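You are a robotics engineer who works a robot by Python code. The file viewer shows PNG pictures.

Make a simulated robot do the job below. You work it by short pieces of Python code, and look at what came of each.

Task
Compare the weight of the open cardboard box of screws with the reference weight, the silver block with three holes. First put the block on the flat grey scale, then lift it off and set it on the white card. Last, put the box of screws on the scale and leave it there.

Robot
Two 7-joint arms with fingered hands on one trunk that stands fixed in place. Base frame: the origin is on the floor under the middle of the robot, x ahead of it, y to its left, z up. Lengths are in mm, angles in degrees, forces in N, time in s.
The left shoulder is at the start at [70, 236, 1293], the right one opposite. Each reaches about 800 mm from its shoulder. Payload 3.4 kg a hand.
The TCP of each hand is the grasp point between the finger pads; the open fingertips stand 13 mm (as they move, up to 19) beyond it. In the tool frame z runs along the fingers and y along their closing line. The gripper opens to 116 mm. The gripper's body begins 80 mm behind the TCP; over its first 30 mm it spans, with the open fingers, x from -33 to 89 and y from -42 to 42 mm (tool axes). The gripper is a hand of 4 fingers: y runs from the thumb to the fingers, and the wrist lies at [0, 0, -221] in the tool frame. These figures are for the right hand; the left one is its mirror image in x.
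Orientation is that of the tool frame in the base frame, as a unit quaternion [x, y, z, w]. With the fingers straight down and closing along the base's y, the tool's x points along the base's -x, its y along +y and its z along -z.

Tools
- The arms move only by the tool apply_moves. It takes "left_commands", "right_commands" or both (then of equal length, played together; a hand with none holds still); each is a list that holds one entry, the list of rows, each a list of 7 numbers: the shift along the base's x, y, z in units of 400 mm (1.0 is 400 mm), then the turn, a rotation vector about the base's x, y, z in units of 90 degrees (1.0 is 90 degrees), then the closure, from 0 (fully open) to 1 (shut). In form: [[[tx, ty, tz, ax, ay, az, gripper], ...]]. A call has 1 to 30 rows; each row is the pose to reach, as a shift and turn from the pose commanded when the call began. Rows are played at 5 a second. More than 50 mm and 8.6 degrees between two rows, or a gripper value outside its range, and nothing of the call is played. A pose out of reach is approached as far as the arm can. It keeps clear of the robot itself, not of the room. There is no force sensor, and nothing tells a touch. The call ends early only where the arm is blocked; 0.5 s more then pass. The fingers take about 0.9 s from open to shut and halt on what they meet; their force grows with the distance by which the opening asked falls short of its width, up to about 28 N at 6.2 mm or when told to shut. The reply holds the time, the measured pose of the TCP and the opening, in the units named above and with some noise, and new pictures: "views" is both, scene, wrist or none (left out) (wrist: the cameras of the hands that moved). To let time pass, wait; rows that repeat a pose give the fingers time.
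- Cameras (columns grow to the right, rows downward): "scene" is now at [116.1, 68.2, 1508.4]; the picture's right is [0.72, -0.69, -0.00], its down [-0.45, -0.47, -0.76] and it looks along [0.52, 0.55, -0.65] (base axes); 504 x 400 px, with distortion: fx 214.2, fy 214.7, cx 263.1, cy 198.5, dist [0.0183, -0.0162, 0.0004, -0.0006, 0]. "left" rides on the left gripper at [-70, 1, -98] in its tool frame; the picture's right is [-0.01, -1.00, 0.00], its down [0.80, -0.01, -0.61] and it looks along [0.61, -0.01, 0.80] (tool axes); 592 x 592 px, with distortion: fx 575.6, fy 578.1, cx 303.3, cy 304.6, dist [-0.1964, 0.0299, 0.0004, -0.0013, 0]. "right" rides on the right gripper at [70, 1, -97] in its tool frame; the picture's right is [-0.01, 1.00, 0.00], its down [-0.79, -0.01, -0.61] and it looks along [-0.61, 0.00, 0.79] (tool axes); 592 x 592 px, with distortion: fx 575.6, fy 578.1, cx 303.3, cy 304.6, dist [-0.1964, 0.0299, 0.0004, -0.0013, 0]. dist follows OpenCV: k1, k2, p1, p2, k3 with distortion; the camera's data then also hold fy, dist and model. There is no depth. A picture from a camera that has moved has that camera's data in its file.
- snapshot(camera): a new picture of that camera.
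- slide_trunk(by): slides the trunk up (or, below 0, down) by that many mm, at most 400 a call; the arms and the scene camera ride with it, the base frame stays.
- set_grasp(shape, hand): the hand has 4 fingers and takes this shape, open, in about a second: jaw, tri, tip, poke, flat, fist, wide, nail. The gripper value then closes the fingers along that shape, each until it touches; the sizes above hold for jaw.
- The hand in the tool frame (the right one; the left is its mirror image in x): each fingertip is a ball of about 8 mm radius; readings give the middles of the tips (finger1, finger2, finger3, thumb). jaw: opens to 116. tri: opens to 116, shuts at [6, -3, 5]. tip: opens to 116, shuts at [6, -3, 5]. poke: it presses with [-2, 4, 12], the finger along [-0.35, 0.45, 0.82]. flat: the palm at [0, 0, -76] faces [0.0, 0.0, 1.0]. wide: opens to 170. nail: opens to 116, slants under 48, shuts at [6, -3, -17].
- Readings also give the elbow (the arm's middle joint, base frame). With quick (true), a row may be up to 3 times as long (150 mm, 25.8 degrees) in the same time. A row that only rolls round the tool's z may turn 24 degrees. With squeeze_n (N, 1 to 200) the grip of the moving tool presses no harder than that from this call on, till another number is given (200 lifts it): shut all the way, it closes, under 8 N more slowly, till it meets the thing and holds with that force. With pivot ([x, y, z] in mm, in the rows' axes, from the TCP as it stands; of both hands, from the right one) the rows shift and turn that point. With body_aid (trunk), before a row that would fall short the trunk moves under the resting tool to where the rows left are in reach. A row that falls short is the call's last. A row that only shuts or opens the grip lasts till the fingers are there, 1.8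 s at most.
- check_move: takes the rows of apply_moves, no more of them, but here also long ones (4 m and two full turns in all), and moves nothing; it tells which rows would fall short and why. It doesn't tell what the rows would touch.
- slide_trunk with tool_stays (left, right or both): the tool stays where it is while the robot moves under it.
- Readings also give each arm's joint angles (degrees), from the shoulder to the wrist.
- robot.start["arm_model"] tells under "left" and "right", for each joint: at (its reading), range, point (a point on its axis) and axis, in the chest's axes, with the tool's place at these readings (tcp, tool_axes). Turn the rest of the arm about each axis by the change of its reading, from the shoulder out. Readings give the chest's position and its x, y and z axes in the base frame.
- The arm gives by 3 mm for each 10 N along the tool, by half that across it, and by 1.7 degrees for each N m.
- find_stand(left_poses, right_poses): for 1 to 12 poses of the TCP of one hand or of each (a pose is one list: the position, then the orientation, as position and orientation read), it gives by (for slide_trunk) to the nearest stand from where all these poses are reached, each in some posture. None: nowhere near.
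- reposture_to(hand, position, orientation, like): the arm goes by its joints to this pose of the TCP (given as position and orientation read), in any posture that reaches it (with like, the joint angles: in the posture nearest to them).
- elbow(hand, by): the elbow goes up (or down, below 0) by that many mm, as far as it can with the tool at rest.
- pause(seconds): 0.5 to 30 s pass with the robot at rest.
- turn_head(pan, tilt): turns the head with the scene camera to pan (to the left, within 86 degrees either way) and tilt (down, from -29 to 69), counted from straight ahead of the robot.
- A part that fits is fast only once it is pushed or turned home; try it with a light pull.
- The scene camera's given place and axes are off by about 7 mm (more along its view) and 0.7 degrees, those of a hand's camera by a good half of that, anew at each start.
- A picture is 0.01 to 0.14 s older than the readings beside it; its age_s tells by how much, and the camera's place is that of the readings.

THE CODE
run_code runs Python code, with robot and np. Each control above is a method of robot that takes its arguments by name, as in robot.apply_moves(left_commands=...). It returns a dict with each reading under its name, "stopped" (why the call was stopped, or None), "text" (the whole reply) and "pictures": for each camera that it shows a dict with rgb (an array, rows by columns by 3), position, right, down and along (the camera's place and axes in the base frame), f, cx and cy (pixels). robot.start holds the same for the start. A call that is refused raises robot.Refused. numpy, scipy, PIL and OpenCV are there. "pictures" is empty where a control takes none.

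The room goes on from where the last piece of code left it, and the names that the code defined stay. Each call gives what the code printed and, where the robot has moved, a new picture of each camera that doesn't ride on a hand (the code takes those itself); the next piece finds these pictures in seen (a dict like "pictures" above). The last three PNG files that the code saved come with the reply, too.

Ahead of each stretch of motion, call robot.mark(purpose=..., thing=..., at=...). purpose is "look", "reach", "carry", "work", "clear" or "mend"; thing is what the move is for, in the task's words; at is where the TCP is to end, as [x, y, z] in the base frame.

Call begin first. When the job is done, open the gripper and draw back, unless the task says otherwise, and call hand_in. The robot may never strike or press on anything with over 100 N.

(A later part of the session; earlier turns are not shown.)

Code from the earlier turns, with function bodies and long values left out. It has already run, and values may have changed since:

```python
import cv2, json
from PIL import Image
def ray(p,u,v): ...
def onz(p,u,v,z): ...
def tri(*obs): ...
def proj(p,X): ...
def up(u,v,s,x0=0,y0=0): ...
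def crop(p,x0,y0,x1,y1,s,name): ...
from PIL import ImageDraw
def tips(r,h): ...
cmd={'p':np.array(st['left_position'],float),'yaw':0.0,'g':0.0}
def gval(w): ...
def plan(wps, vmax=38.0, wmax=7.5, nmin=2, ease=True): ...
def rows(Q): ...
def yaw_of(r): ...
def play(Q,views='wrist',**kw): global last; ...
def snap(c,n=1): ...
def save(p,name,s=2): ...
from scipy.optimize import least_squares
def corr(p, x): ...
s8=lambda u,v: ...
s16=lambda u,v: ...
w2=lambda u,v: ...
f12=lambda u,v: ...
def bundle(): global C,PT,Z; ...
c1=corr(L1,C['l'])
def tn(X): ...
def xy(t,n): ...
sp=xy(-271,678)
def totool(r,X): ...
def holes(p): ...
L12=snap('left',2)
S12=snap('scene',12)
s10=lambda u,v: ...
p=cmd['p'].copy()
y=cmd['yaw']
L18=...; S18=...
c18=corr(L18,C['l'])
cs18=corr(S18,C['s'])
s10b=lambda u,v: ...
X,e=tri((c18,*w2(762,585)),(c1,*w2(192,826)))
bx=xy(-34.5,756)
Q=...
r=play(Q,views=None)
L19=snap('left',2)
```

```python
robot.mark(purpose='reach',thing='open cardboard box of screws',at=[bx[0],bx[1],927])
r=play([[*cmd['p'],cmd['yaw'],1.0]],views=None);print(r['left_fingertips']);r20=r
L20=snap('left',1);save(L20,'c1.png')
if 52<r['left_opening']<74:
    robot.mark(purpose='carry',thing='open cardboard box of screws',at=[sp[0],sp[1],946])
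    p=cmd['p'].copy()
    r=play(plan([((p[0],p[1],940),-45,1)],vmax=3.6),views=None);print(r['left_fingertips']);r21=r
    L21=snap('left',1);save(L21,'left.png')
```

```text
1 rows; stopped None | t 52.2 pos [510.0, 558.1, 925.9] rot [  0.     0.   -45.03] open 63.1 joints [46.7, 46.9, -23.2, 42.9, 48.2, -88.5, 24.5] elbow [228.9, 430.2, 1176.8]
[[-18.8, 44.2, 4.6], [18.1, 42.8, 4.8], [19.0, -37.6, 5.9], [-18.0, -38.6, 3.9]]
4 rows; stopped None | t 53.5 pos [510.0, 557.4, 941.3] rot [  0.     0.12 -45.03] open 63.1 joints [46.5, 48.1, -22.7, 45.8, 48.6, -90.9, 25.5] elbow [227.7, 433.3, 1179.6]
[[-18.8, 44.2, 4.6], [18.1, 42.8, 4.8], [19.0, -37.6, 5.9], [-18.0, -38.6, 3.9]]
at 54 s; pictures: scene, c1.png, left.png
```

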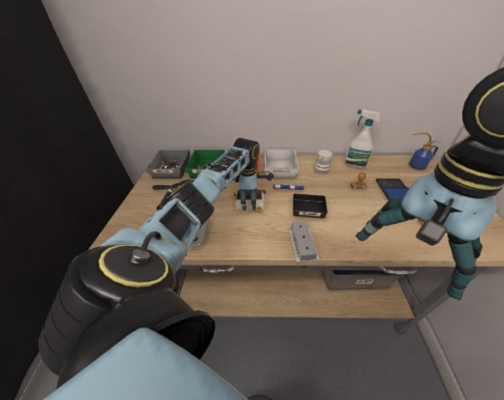

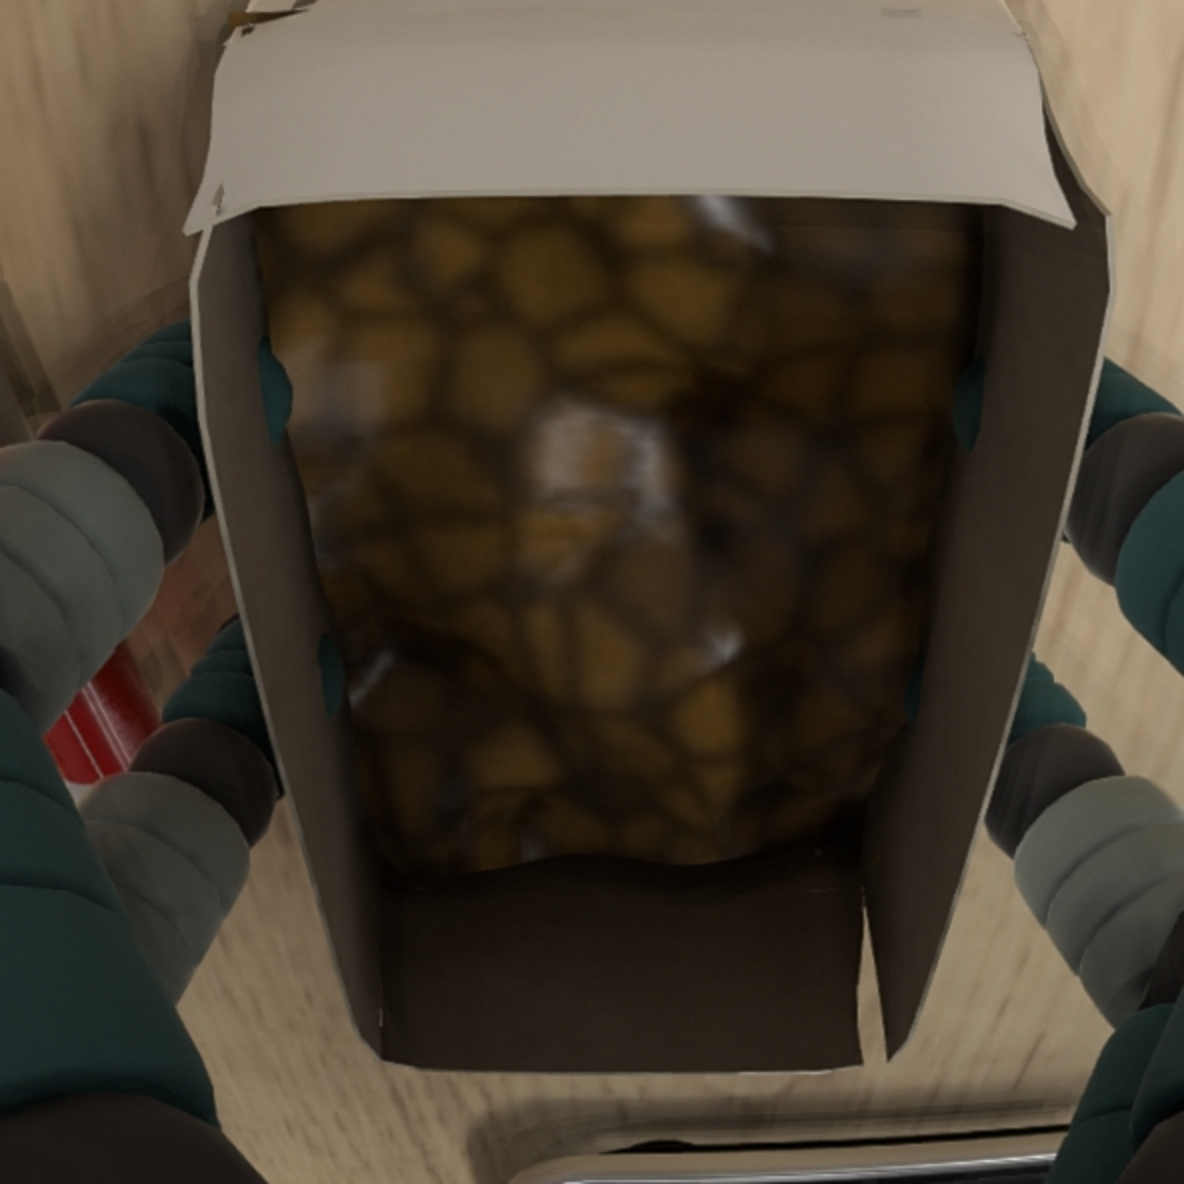

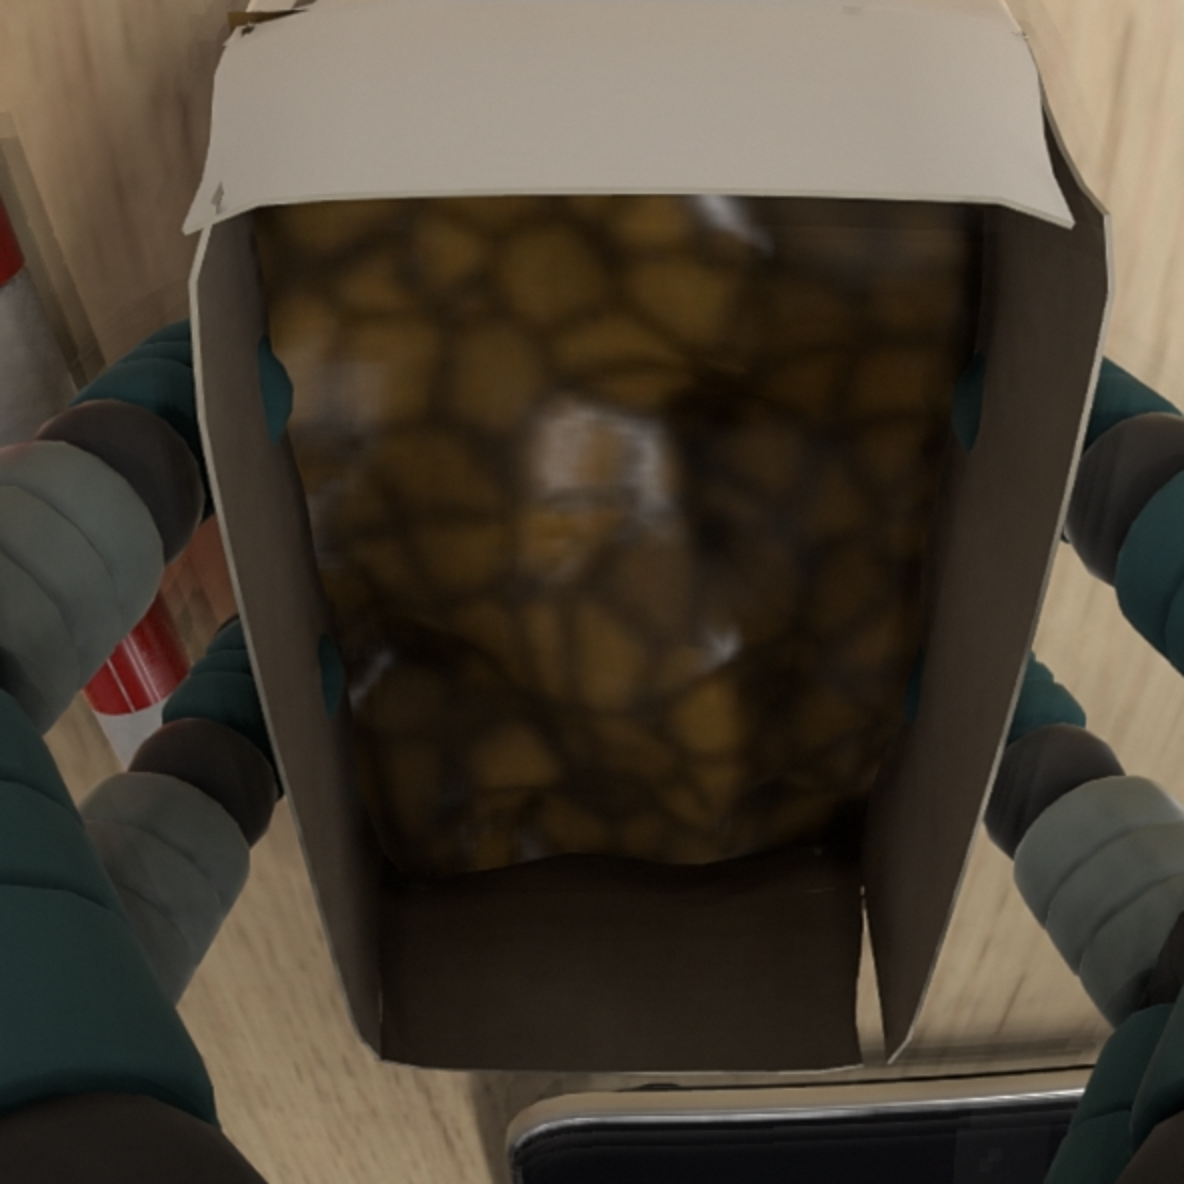

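```python
sb=xy(-271,673)
robot.mark(purpose='carry',thing='open cardboard box of screws',at=[sb[0],sb[1],945])
a=xy(-50,750);b=xy(-100,733);c=xy(-240,684)
Q=plan([((a[0],a[1],958),-45,1),((b[0],b[1],970),-45,1),((c[0],c[1],970),-45,1),((sb[0]+1,sb[1]+1,954),-45,1)],vmax=14)
print(Q[:,:3].round(0).tolist())
r=play(Q,views=None);print(r['left_fingertips'])
if 58<r['left_opening']<68:
    p=cmd['p'].copy()
    r=play(plan([((p[0],p[1],943.5),-45,1)],vmax=3.6),views=None)
r22=r;L22=snap('left',1);save(L22,'left.png');S22=snap('scene',6);crop(S22,150,185,225,255,16,'c1.png')
```

```text
[[506.0, 561.0, 947.0], [500.0, 564.0, 954.0], [493.0, 567.0, 959.0], [483.0, 571.0, 963.0], [471.0, 577.0, 967.0], [457.0, 584.0, 969.0], [444.0, 591.0, 970.0], [429.0, 598.0, 970.0], [415.0, 605.0, 970.0], [399.0, 612.0, 970.0], [384.0, 619.0, 970.0], [369.0, 626.0, 970.0], [355.0, 633.0, 970.0], [341.0, 640.0, 970.0], [329.0, 646.0, 970.0], [317.0, 652.0, 970.0], [307.0, 657.0, 969.0], [298.0, 661.0, 964.0], [291.0, 665.0, 958.0], [285.0, 669.0, 954.0]]
20 rows; stopped None | t 58.0 pos [283.5, 666.7, 954.9] rot [  0.     0.12 -44.92] open 63.1 joints [-32.6, 63.5, 40.8, 76.2, 67.2, -89.5, 15.3] elbow [29.1, 488.4, 1192.2]
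[[-18.8, 44.2, 4.6], [18.1, 42.8, 4.8], [19.0, -37.6, 5.9], [-18.0, -38.6, 3.9]]
3 rows; stopped None | t 59.0 pos [285.2, 665.5, 945.6] rot [  0.     0.12 -45.03] open 62.8 joints [-32.7, 63.8, 38.7, 75.3, 68.0, -87.2, 15.4] elbow [30.9, 487.0, 1192.0]
at 59 s; pictures: scene, left.png, c1.png
```

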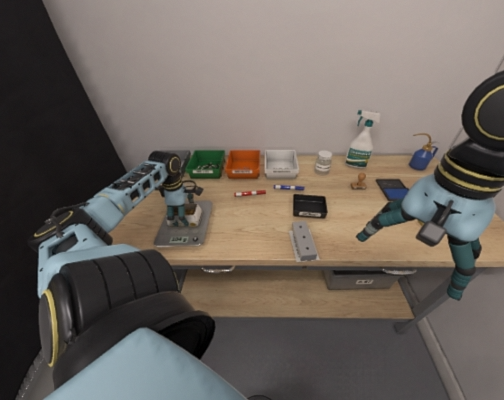

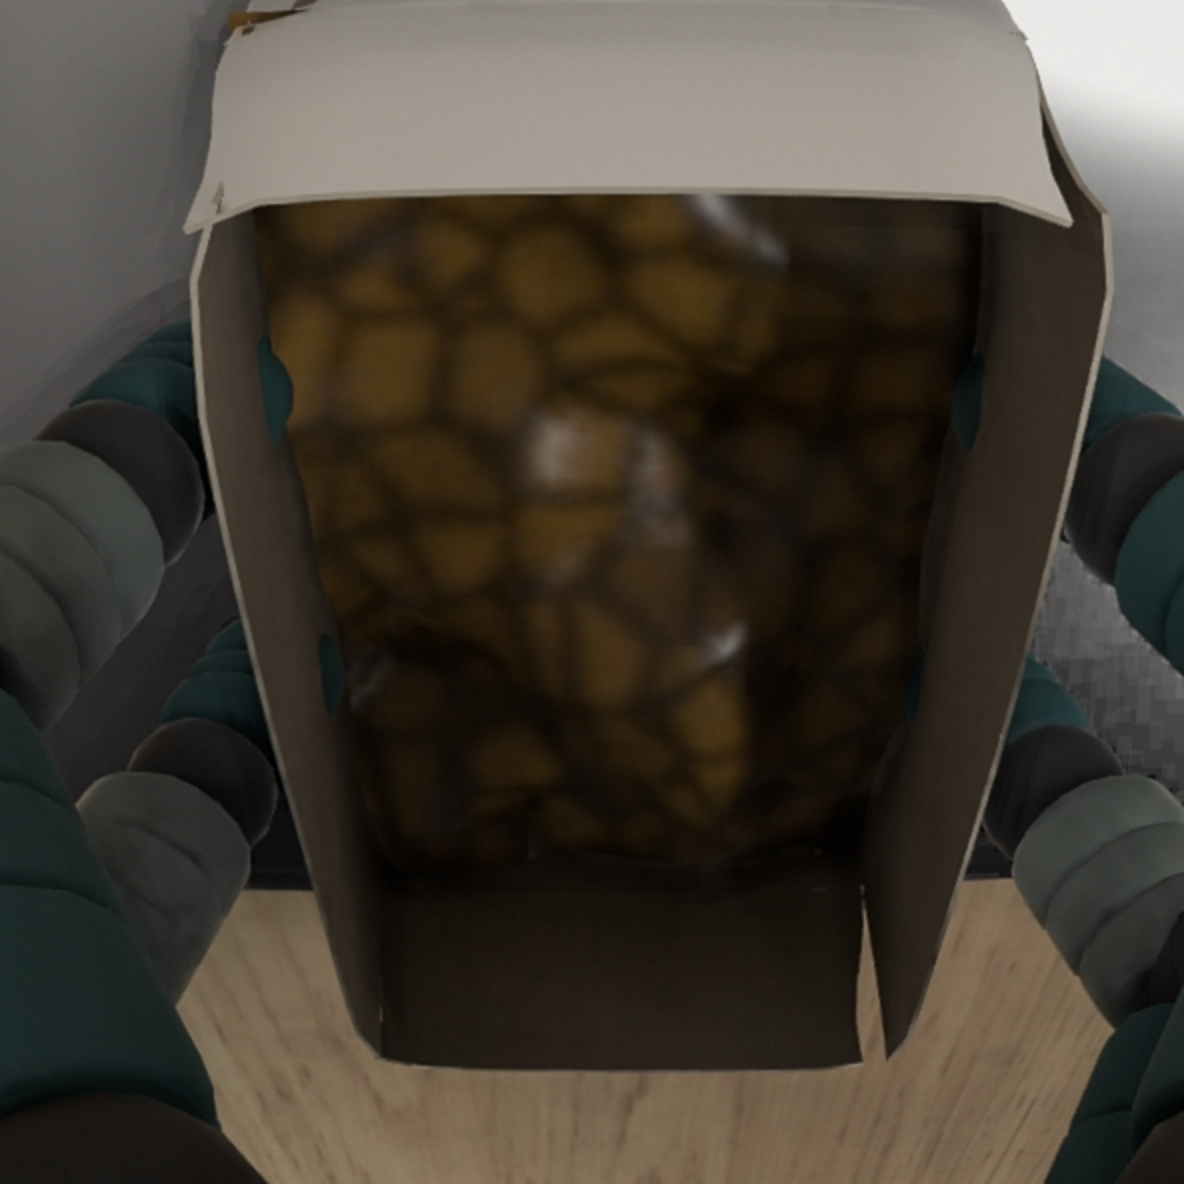

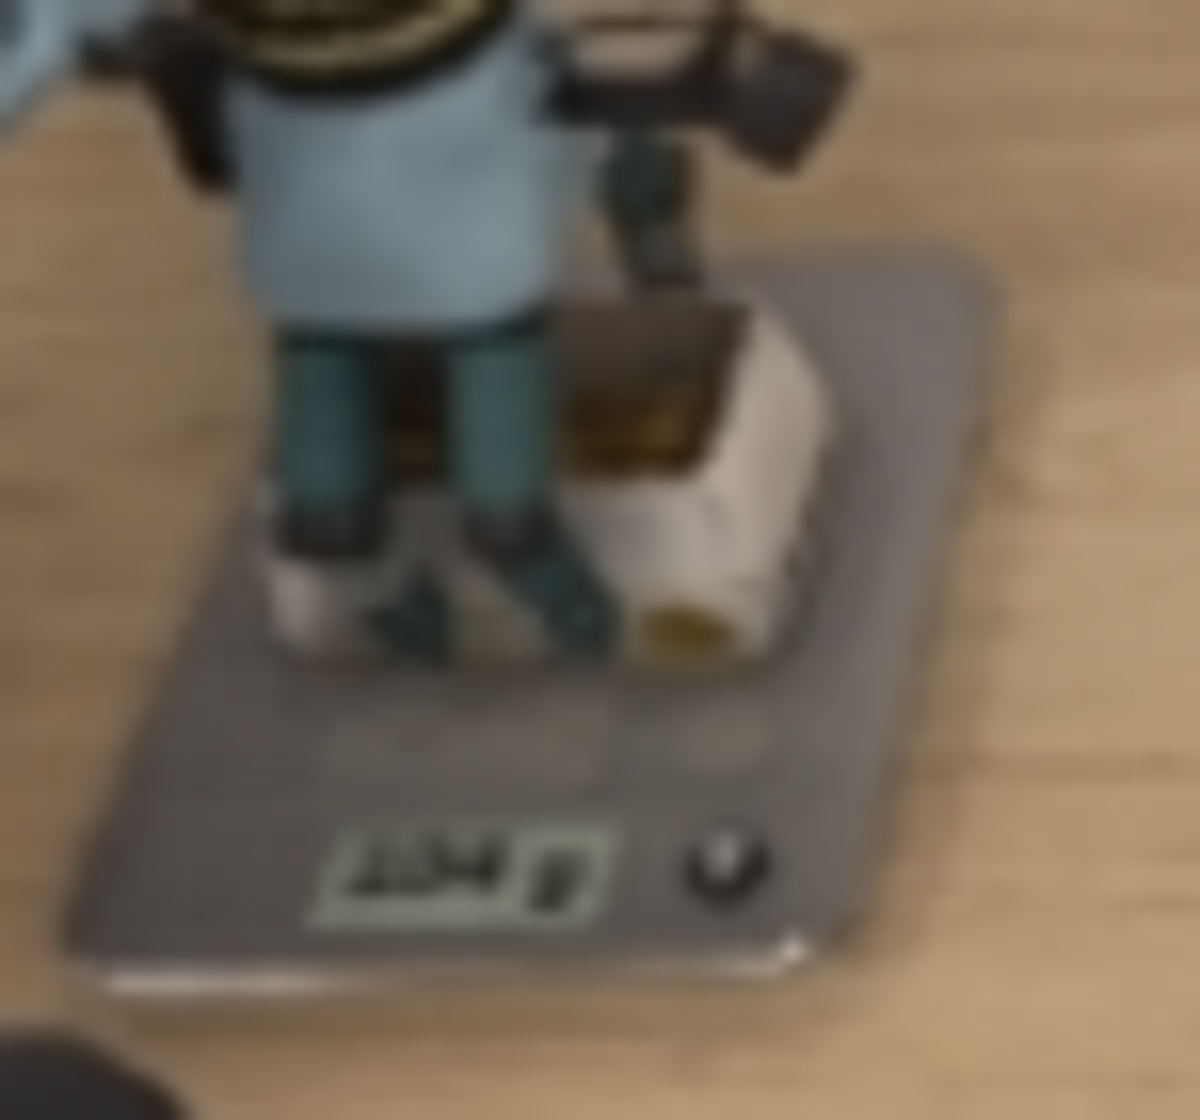

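```python
p=cmd['p'].copy();y=cmd['yaw'];e=xy(-190,610)
robot.mark(purpose='clear',thing='open cardboard box of screws',at=[e[0],e[1],1100])
r=play([[p[0],p[1],942.5,y,1],[p[0],p[1],942.5,y,gval(76)],[p[0],p[1],942.5,y,gval(92)],[p[0],p[1],943,y,gval(94)]],views=None)
if r['left_opening']>85:
    Q=plan([((p[0],p[1],975),y,gval(100)),((p[0],p[1]-2,1015),y,gval(108)),((e[0],e[1],1100),y,0)],vmax=26)
    print(Q.round(1).tolist())
    r=play(Q,views=None)
L23=snap('left',2);save(L23,'left.png');S23=snap('scene',8);crop(S23,140,140,350,280,7,'c1.png')
```

```text
4 rows; stopped None | t 61.6 pos [283.7, 666.3, 942.8] rot [  0.     0.12 -45.03] open 92.7 joints [-32.6, 63.8, 38.4, 75.0, 68.0, -87.1, 15.2] elbow [35.2, 490.2, 1192.6]
[[285.3, 668.5, 960.2, -45.0, 0.2], [285.3, 668.4, 984.8, -45.0, 0.1], [285.3, 666.6, 1013.9, -45.0, 0.1], [286.0, 658.7, 1038.9, -45.0, 0.0], [288.1, 639.9, 1061.8, -45.0, 0.0], [291.2, 614.1, 1080.2, -45.0, 0.0], [294.4, 587.2, 1092.9, -45.0, 0.0], [297.0, 565.7, 1100.0, -45.0, -0.0]]
8 rows; stopped None | t 64.5 pos [296.0, 563.2, 1098.5] rot [  0.     0.12 -45.03] open 113.5 joints [-43.0, 64.9, 64.0, 105.5, 76.1, -111.6, 37.2] elbow [15.8, 494.8, 1215.7]
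at 65 s; pictures: scene, left.png, c1.png
```

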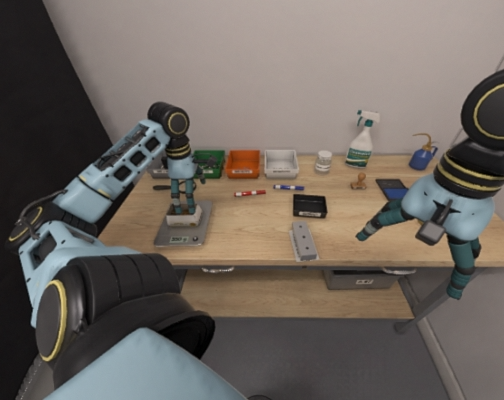

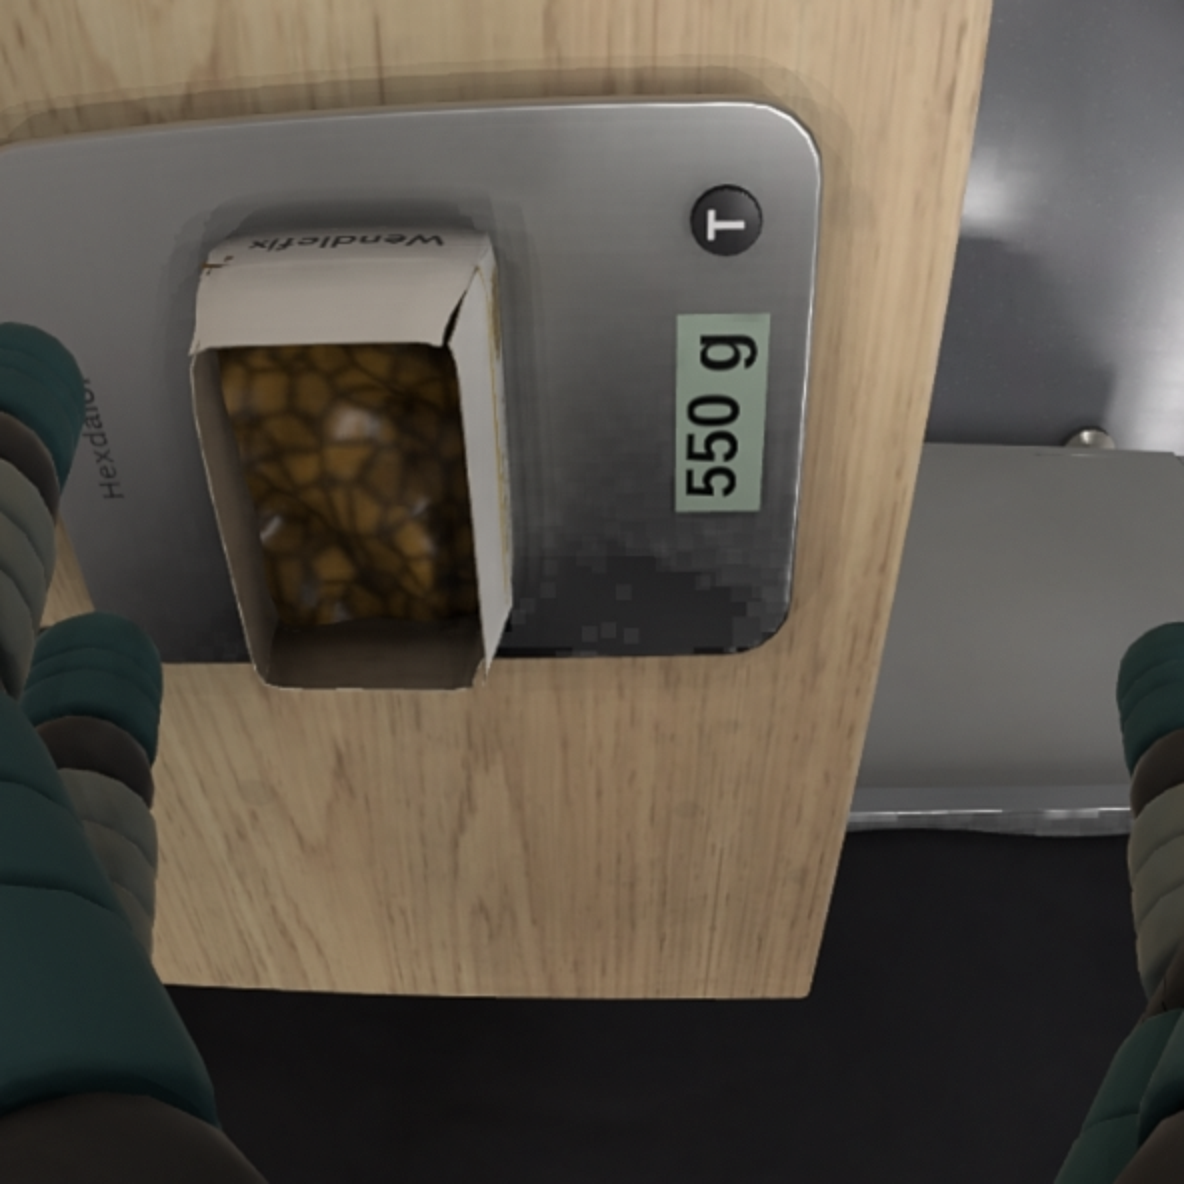

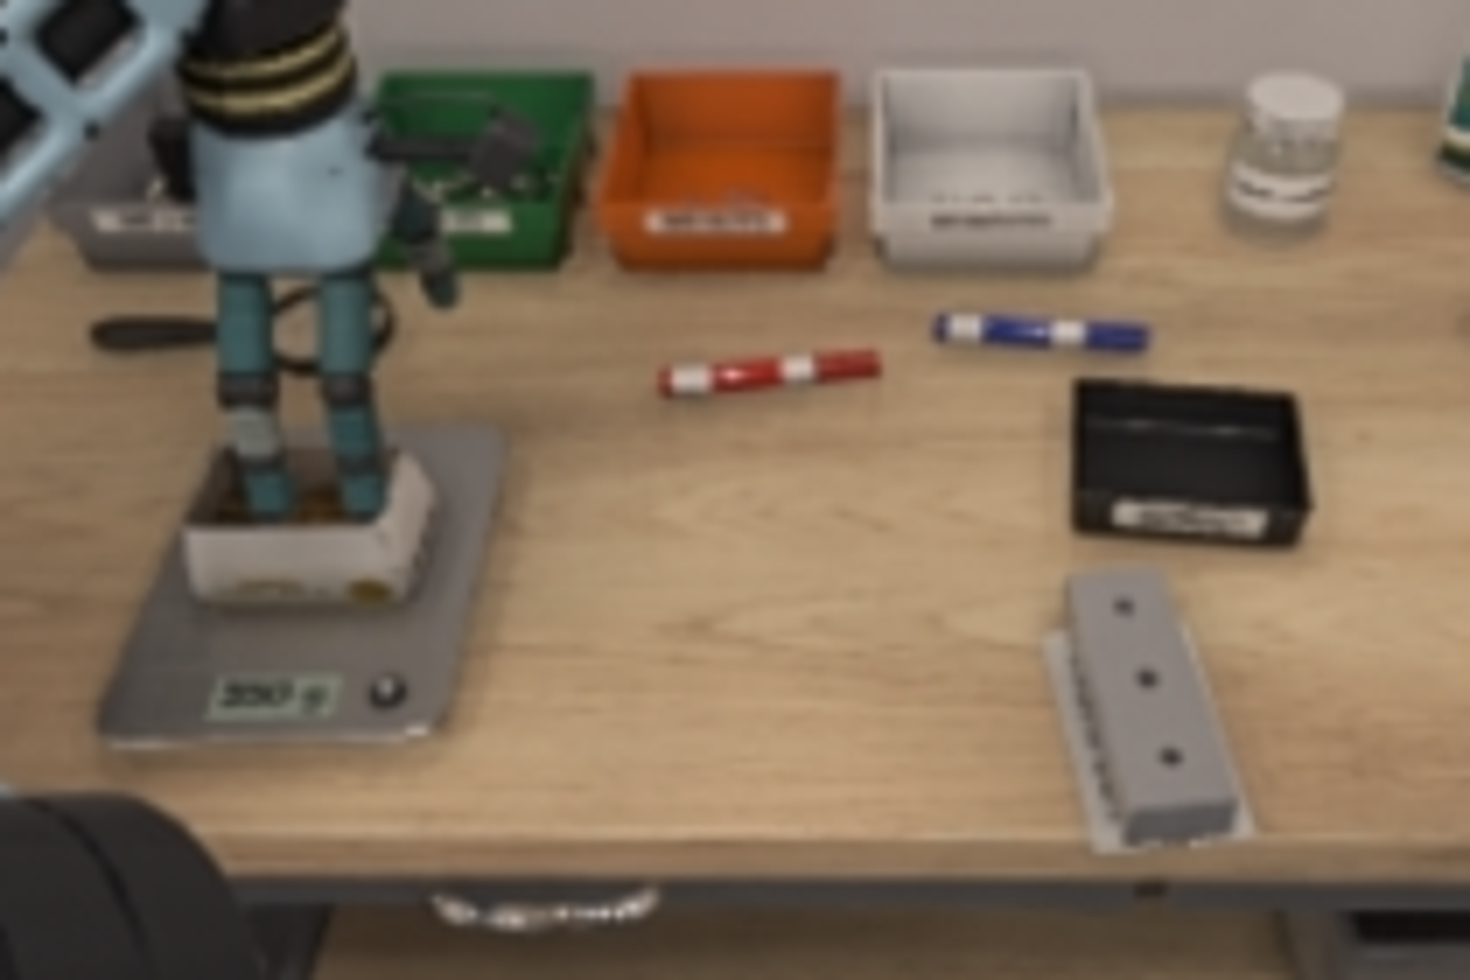

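```python
from PIL import ImageFont
import glob
fonts=glob.glob('/usr/share/fonts/**/*.ttf',recursive=True)+glob.glob('/usr/**/mpl-data/fonts/ttf/DejaVuSans*.ttf',recursive=True)
print(fonts[:10])
def rect(p,W=330,Hh=140):
    c=corr(p,C['s']);src=proj(c,[PT[k] for k in('dFL','dFR','dNR','dNL')]).astype(np.float32)
    M=cv2.getPerspectiveTransform(np.float32([[40,30],[W+40,30],[W+40,Hh+30],[40,Hh+30]]),src)
    g=cv2.warpPerspective(p['rgb'][...,1].astype(np.float32),M,(W+80,Hh+60),flags=cv2.INTER_LANCZOS4|cv2.WARP_INVERSE_MAP)
    g=g+1.5*(g-cv2.GaussianBlur(g,(0,0),18))
    return (255*(g-g.min())/(g.max()-g.min())).astype(np.uint8)
Image.fromarray(np.vstack([rect(S12),rect(seen['scene']) if False else rect(S23),rect(S22)])).save('c1.png')
crop(L12,540,0,592,60,12,'c2.png')
```

```text
[]
at 65 s; pictures: c1.png, c2.png
```

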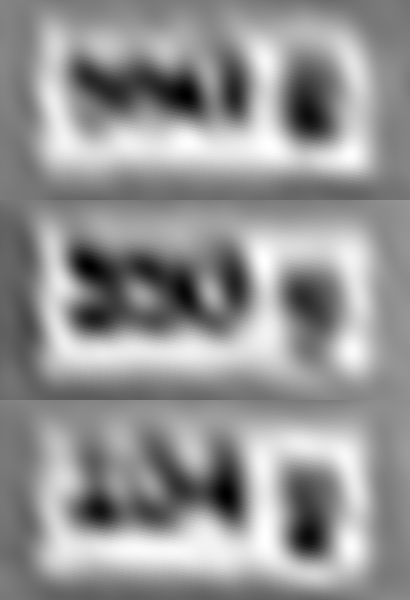

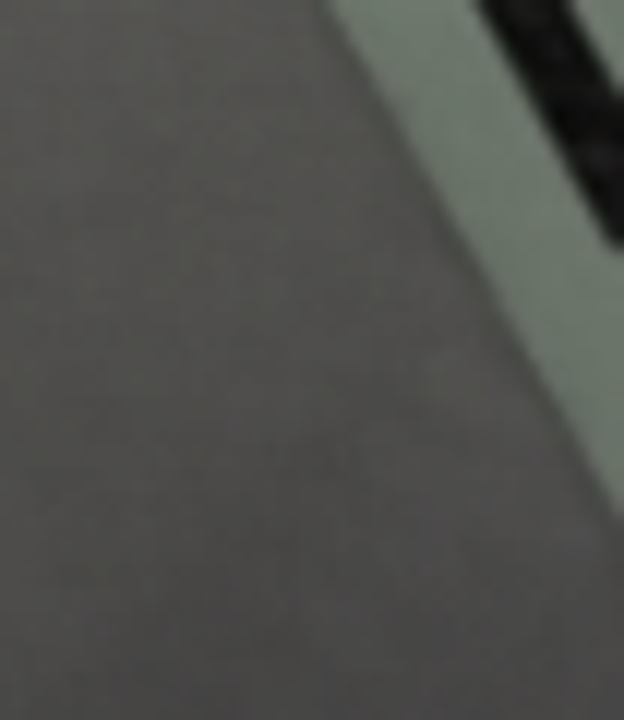

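```python
# sharp display from the hand camera (display frame: 600 x 240)
W,Hh=600,240
src=np.float32([w2(676,511),w2(677,314),w2(770,314),w2(759,511)])
M=cv2.getPerspectiveTransform(np.float32([[0,0],[W,0],[W,Hh],[0,Hh]]),src)
D=cv2.warpPerspective(L23['rgb'][...,1].astype(np.float32),M,(W,Hh),flags=cv2.INTER_CUBIC|cv2.WARP_INVERSE_MAP)
ink=np.clip((np.percentile(D,75)-D)/(np.percentile(D,75)-np.percentile(D,4)),0,1);ink[:12]=0;ink[-12:]=0;ink[:,:12]=0;ink[:,-12:]=0
ink[ink<.2]=0
n,lab,stt,_=cv2.connectedComponentsWithStats((ink>.5).astype(np.uint8));bb=sorted([s for s in stt[1:] if s[4]>300],key=lambda s:s[0]);print(bb)
font=ImageFont.load_default(size=200)
def glyph(ch,w,h):
    im=Image.new('L',(300,300));ImageDraw.Draw(im).text((40,20),ch,font=font,fill=255,stroke_width=3,stroke_fill=255);im=im.crop(im.getbbox());return np.array(im.resize((w,h)))/255.
pitch=(bb[2][0]+bb[2][2]/2-bb[0][0]-bb[0][2]/2)/2;x0=bb[0][0]+bb[0][2]/2;y0,gh,gw=bb[2][1],bb[2][3],bb[2][2]
def digit_layer(i,ch):
    a=np.zeros((Hh,W),np.float32);w=int(gw*(0.9 if ch=='1' else 1.08 if ch=='4' else 1));xs=int(x0+i*pitch-w/2)
    if ch in'50':
        s=bb[0] if ch=='5' else bb[2];g=ink[s[1]-3:s[1]+s[3]+3,s[0]-3:s[0]+s[2]+3];xs=int(x0+i*pitch-g.shape[1]/2);a[s[1]-3:s[1]+s[3]+3,xs:xs+g.shape[1]]=g
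    else: a[y0:y0+gh,xs:xs+w]=glyph(ch,w,gh)
    return a
gl=ink.copy();gl[:,:bb[3][0]-8]=0
LAY={(i,ch):digit_layer(i,ch) for i in range(3) for ch in'0123456789'}
Image.fromarray((255*np.vstack([ink,gl+LAY[0,'5']+LAY[1,'6']+LAY[2,'7']])).clip(0,255).astype(np.uint8)).save('c1.png')
X0,Y0,X1,Y1,SS=167,233,191,246,8
def fit(p,num,xinit=None):
    c=corr(p,C['s']);q=proj(c,[PT[k] for k in('dFL','dFR','dNR','dNL')])
    tgt=(p['rgb'][Y0:Y1,X0:X1,1].astype(float))
    I=cv2.resize(gl+sum(LAY[i,ch] for i,ch in enumerate(num)),(150,60),interpolation=cv2.INTER_AREA)
    two=np.dstack([I,np.ones_like(I)]).astype(np.float32)
    yy,xx=np.mgrid[:Y1-Y0,:X1-X0]
    from scipy.ndimage import map_coordinates,gaussian_filter
    Hm=cv2.getPerspectiveTransform(((q-[X0,Y0]+.5)*SS-.5).astype(np.float32),np.float32([[-.5,-.5],[149.5,-.5],[149.5,59.5],[-.5,59.5]]))
    Wm=cv2.warpPerspective(two,Hm,((X1-X0)*SS,(Y1-Y0)*SS),flags=cv2.INTER_LINEAR|cv2.WARP_INVERSE_MAP)
    def res(x):
        u=(xx+.5+x[0]+x[3]*(xx-12)/12)*SS-.5;v=(yy+.5+x[1]+x[4]*(yy-6)/6+x[5]*(xx-12)/12)*SS-.5
        L=[map_coordinates(gaussian_filter(Wm[...,k],abs(x[2])*SS),[v,u],order=1,mode='nearest').ravel() for k in(0,1)]
        A=np.stack(L+[np.ones(xx.size),xx.ravel(),yy.ravel()],1);m=(yy.ravel()<12)&(yy.ravel()>0)
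        co=np.linalg.lstsq(A[m],tgt.ravel()[m],rcond=None)[0];return (A@co-tgt.ravel())[m]
    o=least_squares(res,[0.01,0.01,.6,0,0,0] if xinit is None else xinit,diff_step=None,max_nfev=12);return np.sqrt(np.mean(o.fun**2)),o.x
for nm,p in[('box',S23),('block',S12)]:
    e0,xi=fit(p,'550');out=[]
    for num in ['550','560','567','557','565','569','570','587','597','540','530','580','590','600','561','562','563','564','566','568','547','667','367','500','507']:
        out.append((round(fit(p,num,xi)[0],2),num))
    print(nm,xi.round(2),sorted(out)[:8])
```

```text
[array([  52,   28,   97,  140, 7409], dtype=int32), array([ 166,   28,   96,  141, 7274], dtype=int32), array([ 277,   29,   94,  141, 7393], dtype=int32), array([ 444,   62,   98,  148, 8404], dtype=int32)]
box [-0.02  0.01  0.62  0.05  0.02  0.03] [(np.float64(4.28), '550'), (np.float64(4.36), '580'), (np.float64(4.4), '560'), (np.float64(4.42), '500'), (np.float64(4.44), '590'), (np.float64(4.55), '600'), (np.float64(4.63), '566'), (np.float64(4.64), '569')]
block [-0.01  0.05  0.62 -0.02  0.06 -0.01] [(np.float64(5.15), '569'), (np.float64(5.17), '590'), (np.float64(5.19), '560'), (np.float64(5.24), '550'), (np.float64(5.24), '580'), (np.float64(5.25), '568'), (np.float64(5.26), '566'), (np.float64(5.36), '600')]
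at 65 s; pictures: c1.png
```

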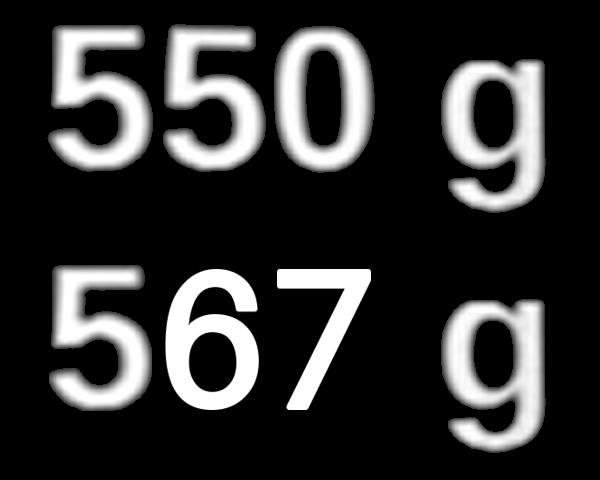

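```python
from scipy.ndimage import map_coordinates,gaussian_filter
def fit2(p,num,xinit=None):
    c=corr(p,C['s']);q=proj(c,[PT[k] for k in('dFL','dFR','dNR','dNL')])
    tgt=p['rgb'][Y0:Y1,X0:X1].astype(float)@[.3,.59,.11]
    I=cv2.resize(gl+sum(LAY[i,ch] for i,ch in enumerate(num)),(150,60),interpolation=cv2.INTER_AREA)
    two=np.dstack([I,np.ones_like(I)]).astype(np.float32);yy,xx=np.mgrid[:Y1-Y0,:X1-X0]
    Hm=cv2.getPerspectiveTransform(((q-[X0,Y0]+.5)*SS-.5).astype(np.float32),np.float32([[-.5,-.5],[149.5,-.5],[149.5,59.5],[-.5,59.5]]))
    Wm=cv2.warpPerspective(two,Hm,((X1-X0)*SS,(Y1-Y0)*SS),flags=cv2.INTER_LINEAR|cv2.WARP_INVERSE_MAP)
    G=[gaussian_filter(Wm[...,k],s*SS) for k in(0,1) for s in(.35,.6,1.0)]
    m=(map_coordinates(G[4],[(yy+.5)*SS-.5,(xx+.5)*SS-.5],order=1)>.6).ravel()
    def res(x):
        u=(xx+.5+x[0]+x[2]*(xx-12)/12+x[5]*(yy-6)/6)*SS-.5;v=(yy+.5+x[1]+x[3]*(yy-6)/6+x[4]*(xx-12)/12)*SS-.5
        A=np.stack([map_coordinates(g,[v,u],order=1,mode='nearest').ravel() for g in G]+[np.ones(xx.size),xx.ravel(),yy.ravel()],1)[m]
        t=tgt.ravel()[m];return np.r_[A@np.linalg.lstsq(A,t,rcond=None)[0]-t,3*x]
    o=least_squares(res,np.full(6,.01),max_nfev=20);return round(float(np.sqrt(np.mean(o.fun**2))),2)
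for nm,p in[('box',S23),('block',S12)]:
    print(nm,sorted((fit2(p,str(n)),n) for n in range(500,600))[:10])
```

```text
box [(5.2, 550), (5.54, 580), (5.57, 590), (5.58, 556), (5.58, 560), (5.62, 500), (5.67, 559), (5.68, 593), (5.72, 558), (5.89, 586)]
block [(5.35, 590), (5.37, 560), (5.46, 550), (5.46, 580), (5.51, 596), (5.52, 566), (5.54, 594), (5.55, 544), (5.55, 599), (5.57, 598)]
at 65 s; pictures: none, as the robot has not moved
```

Request:
hand_in()

```text
Handed in.
```

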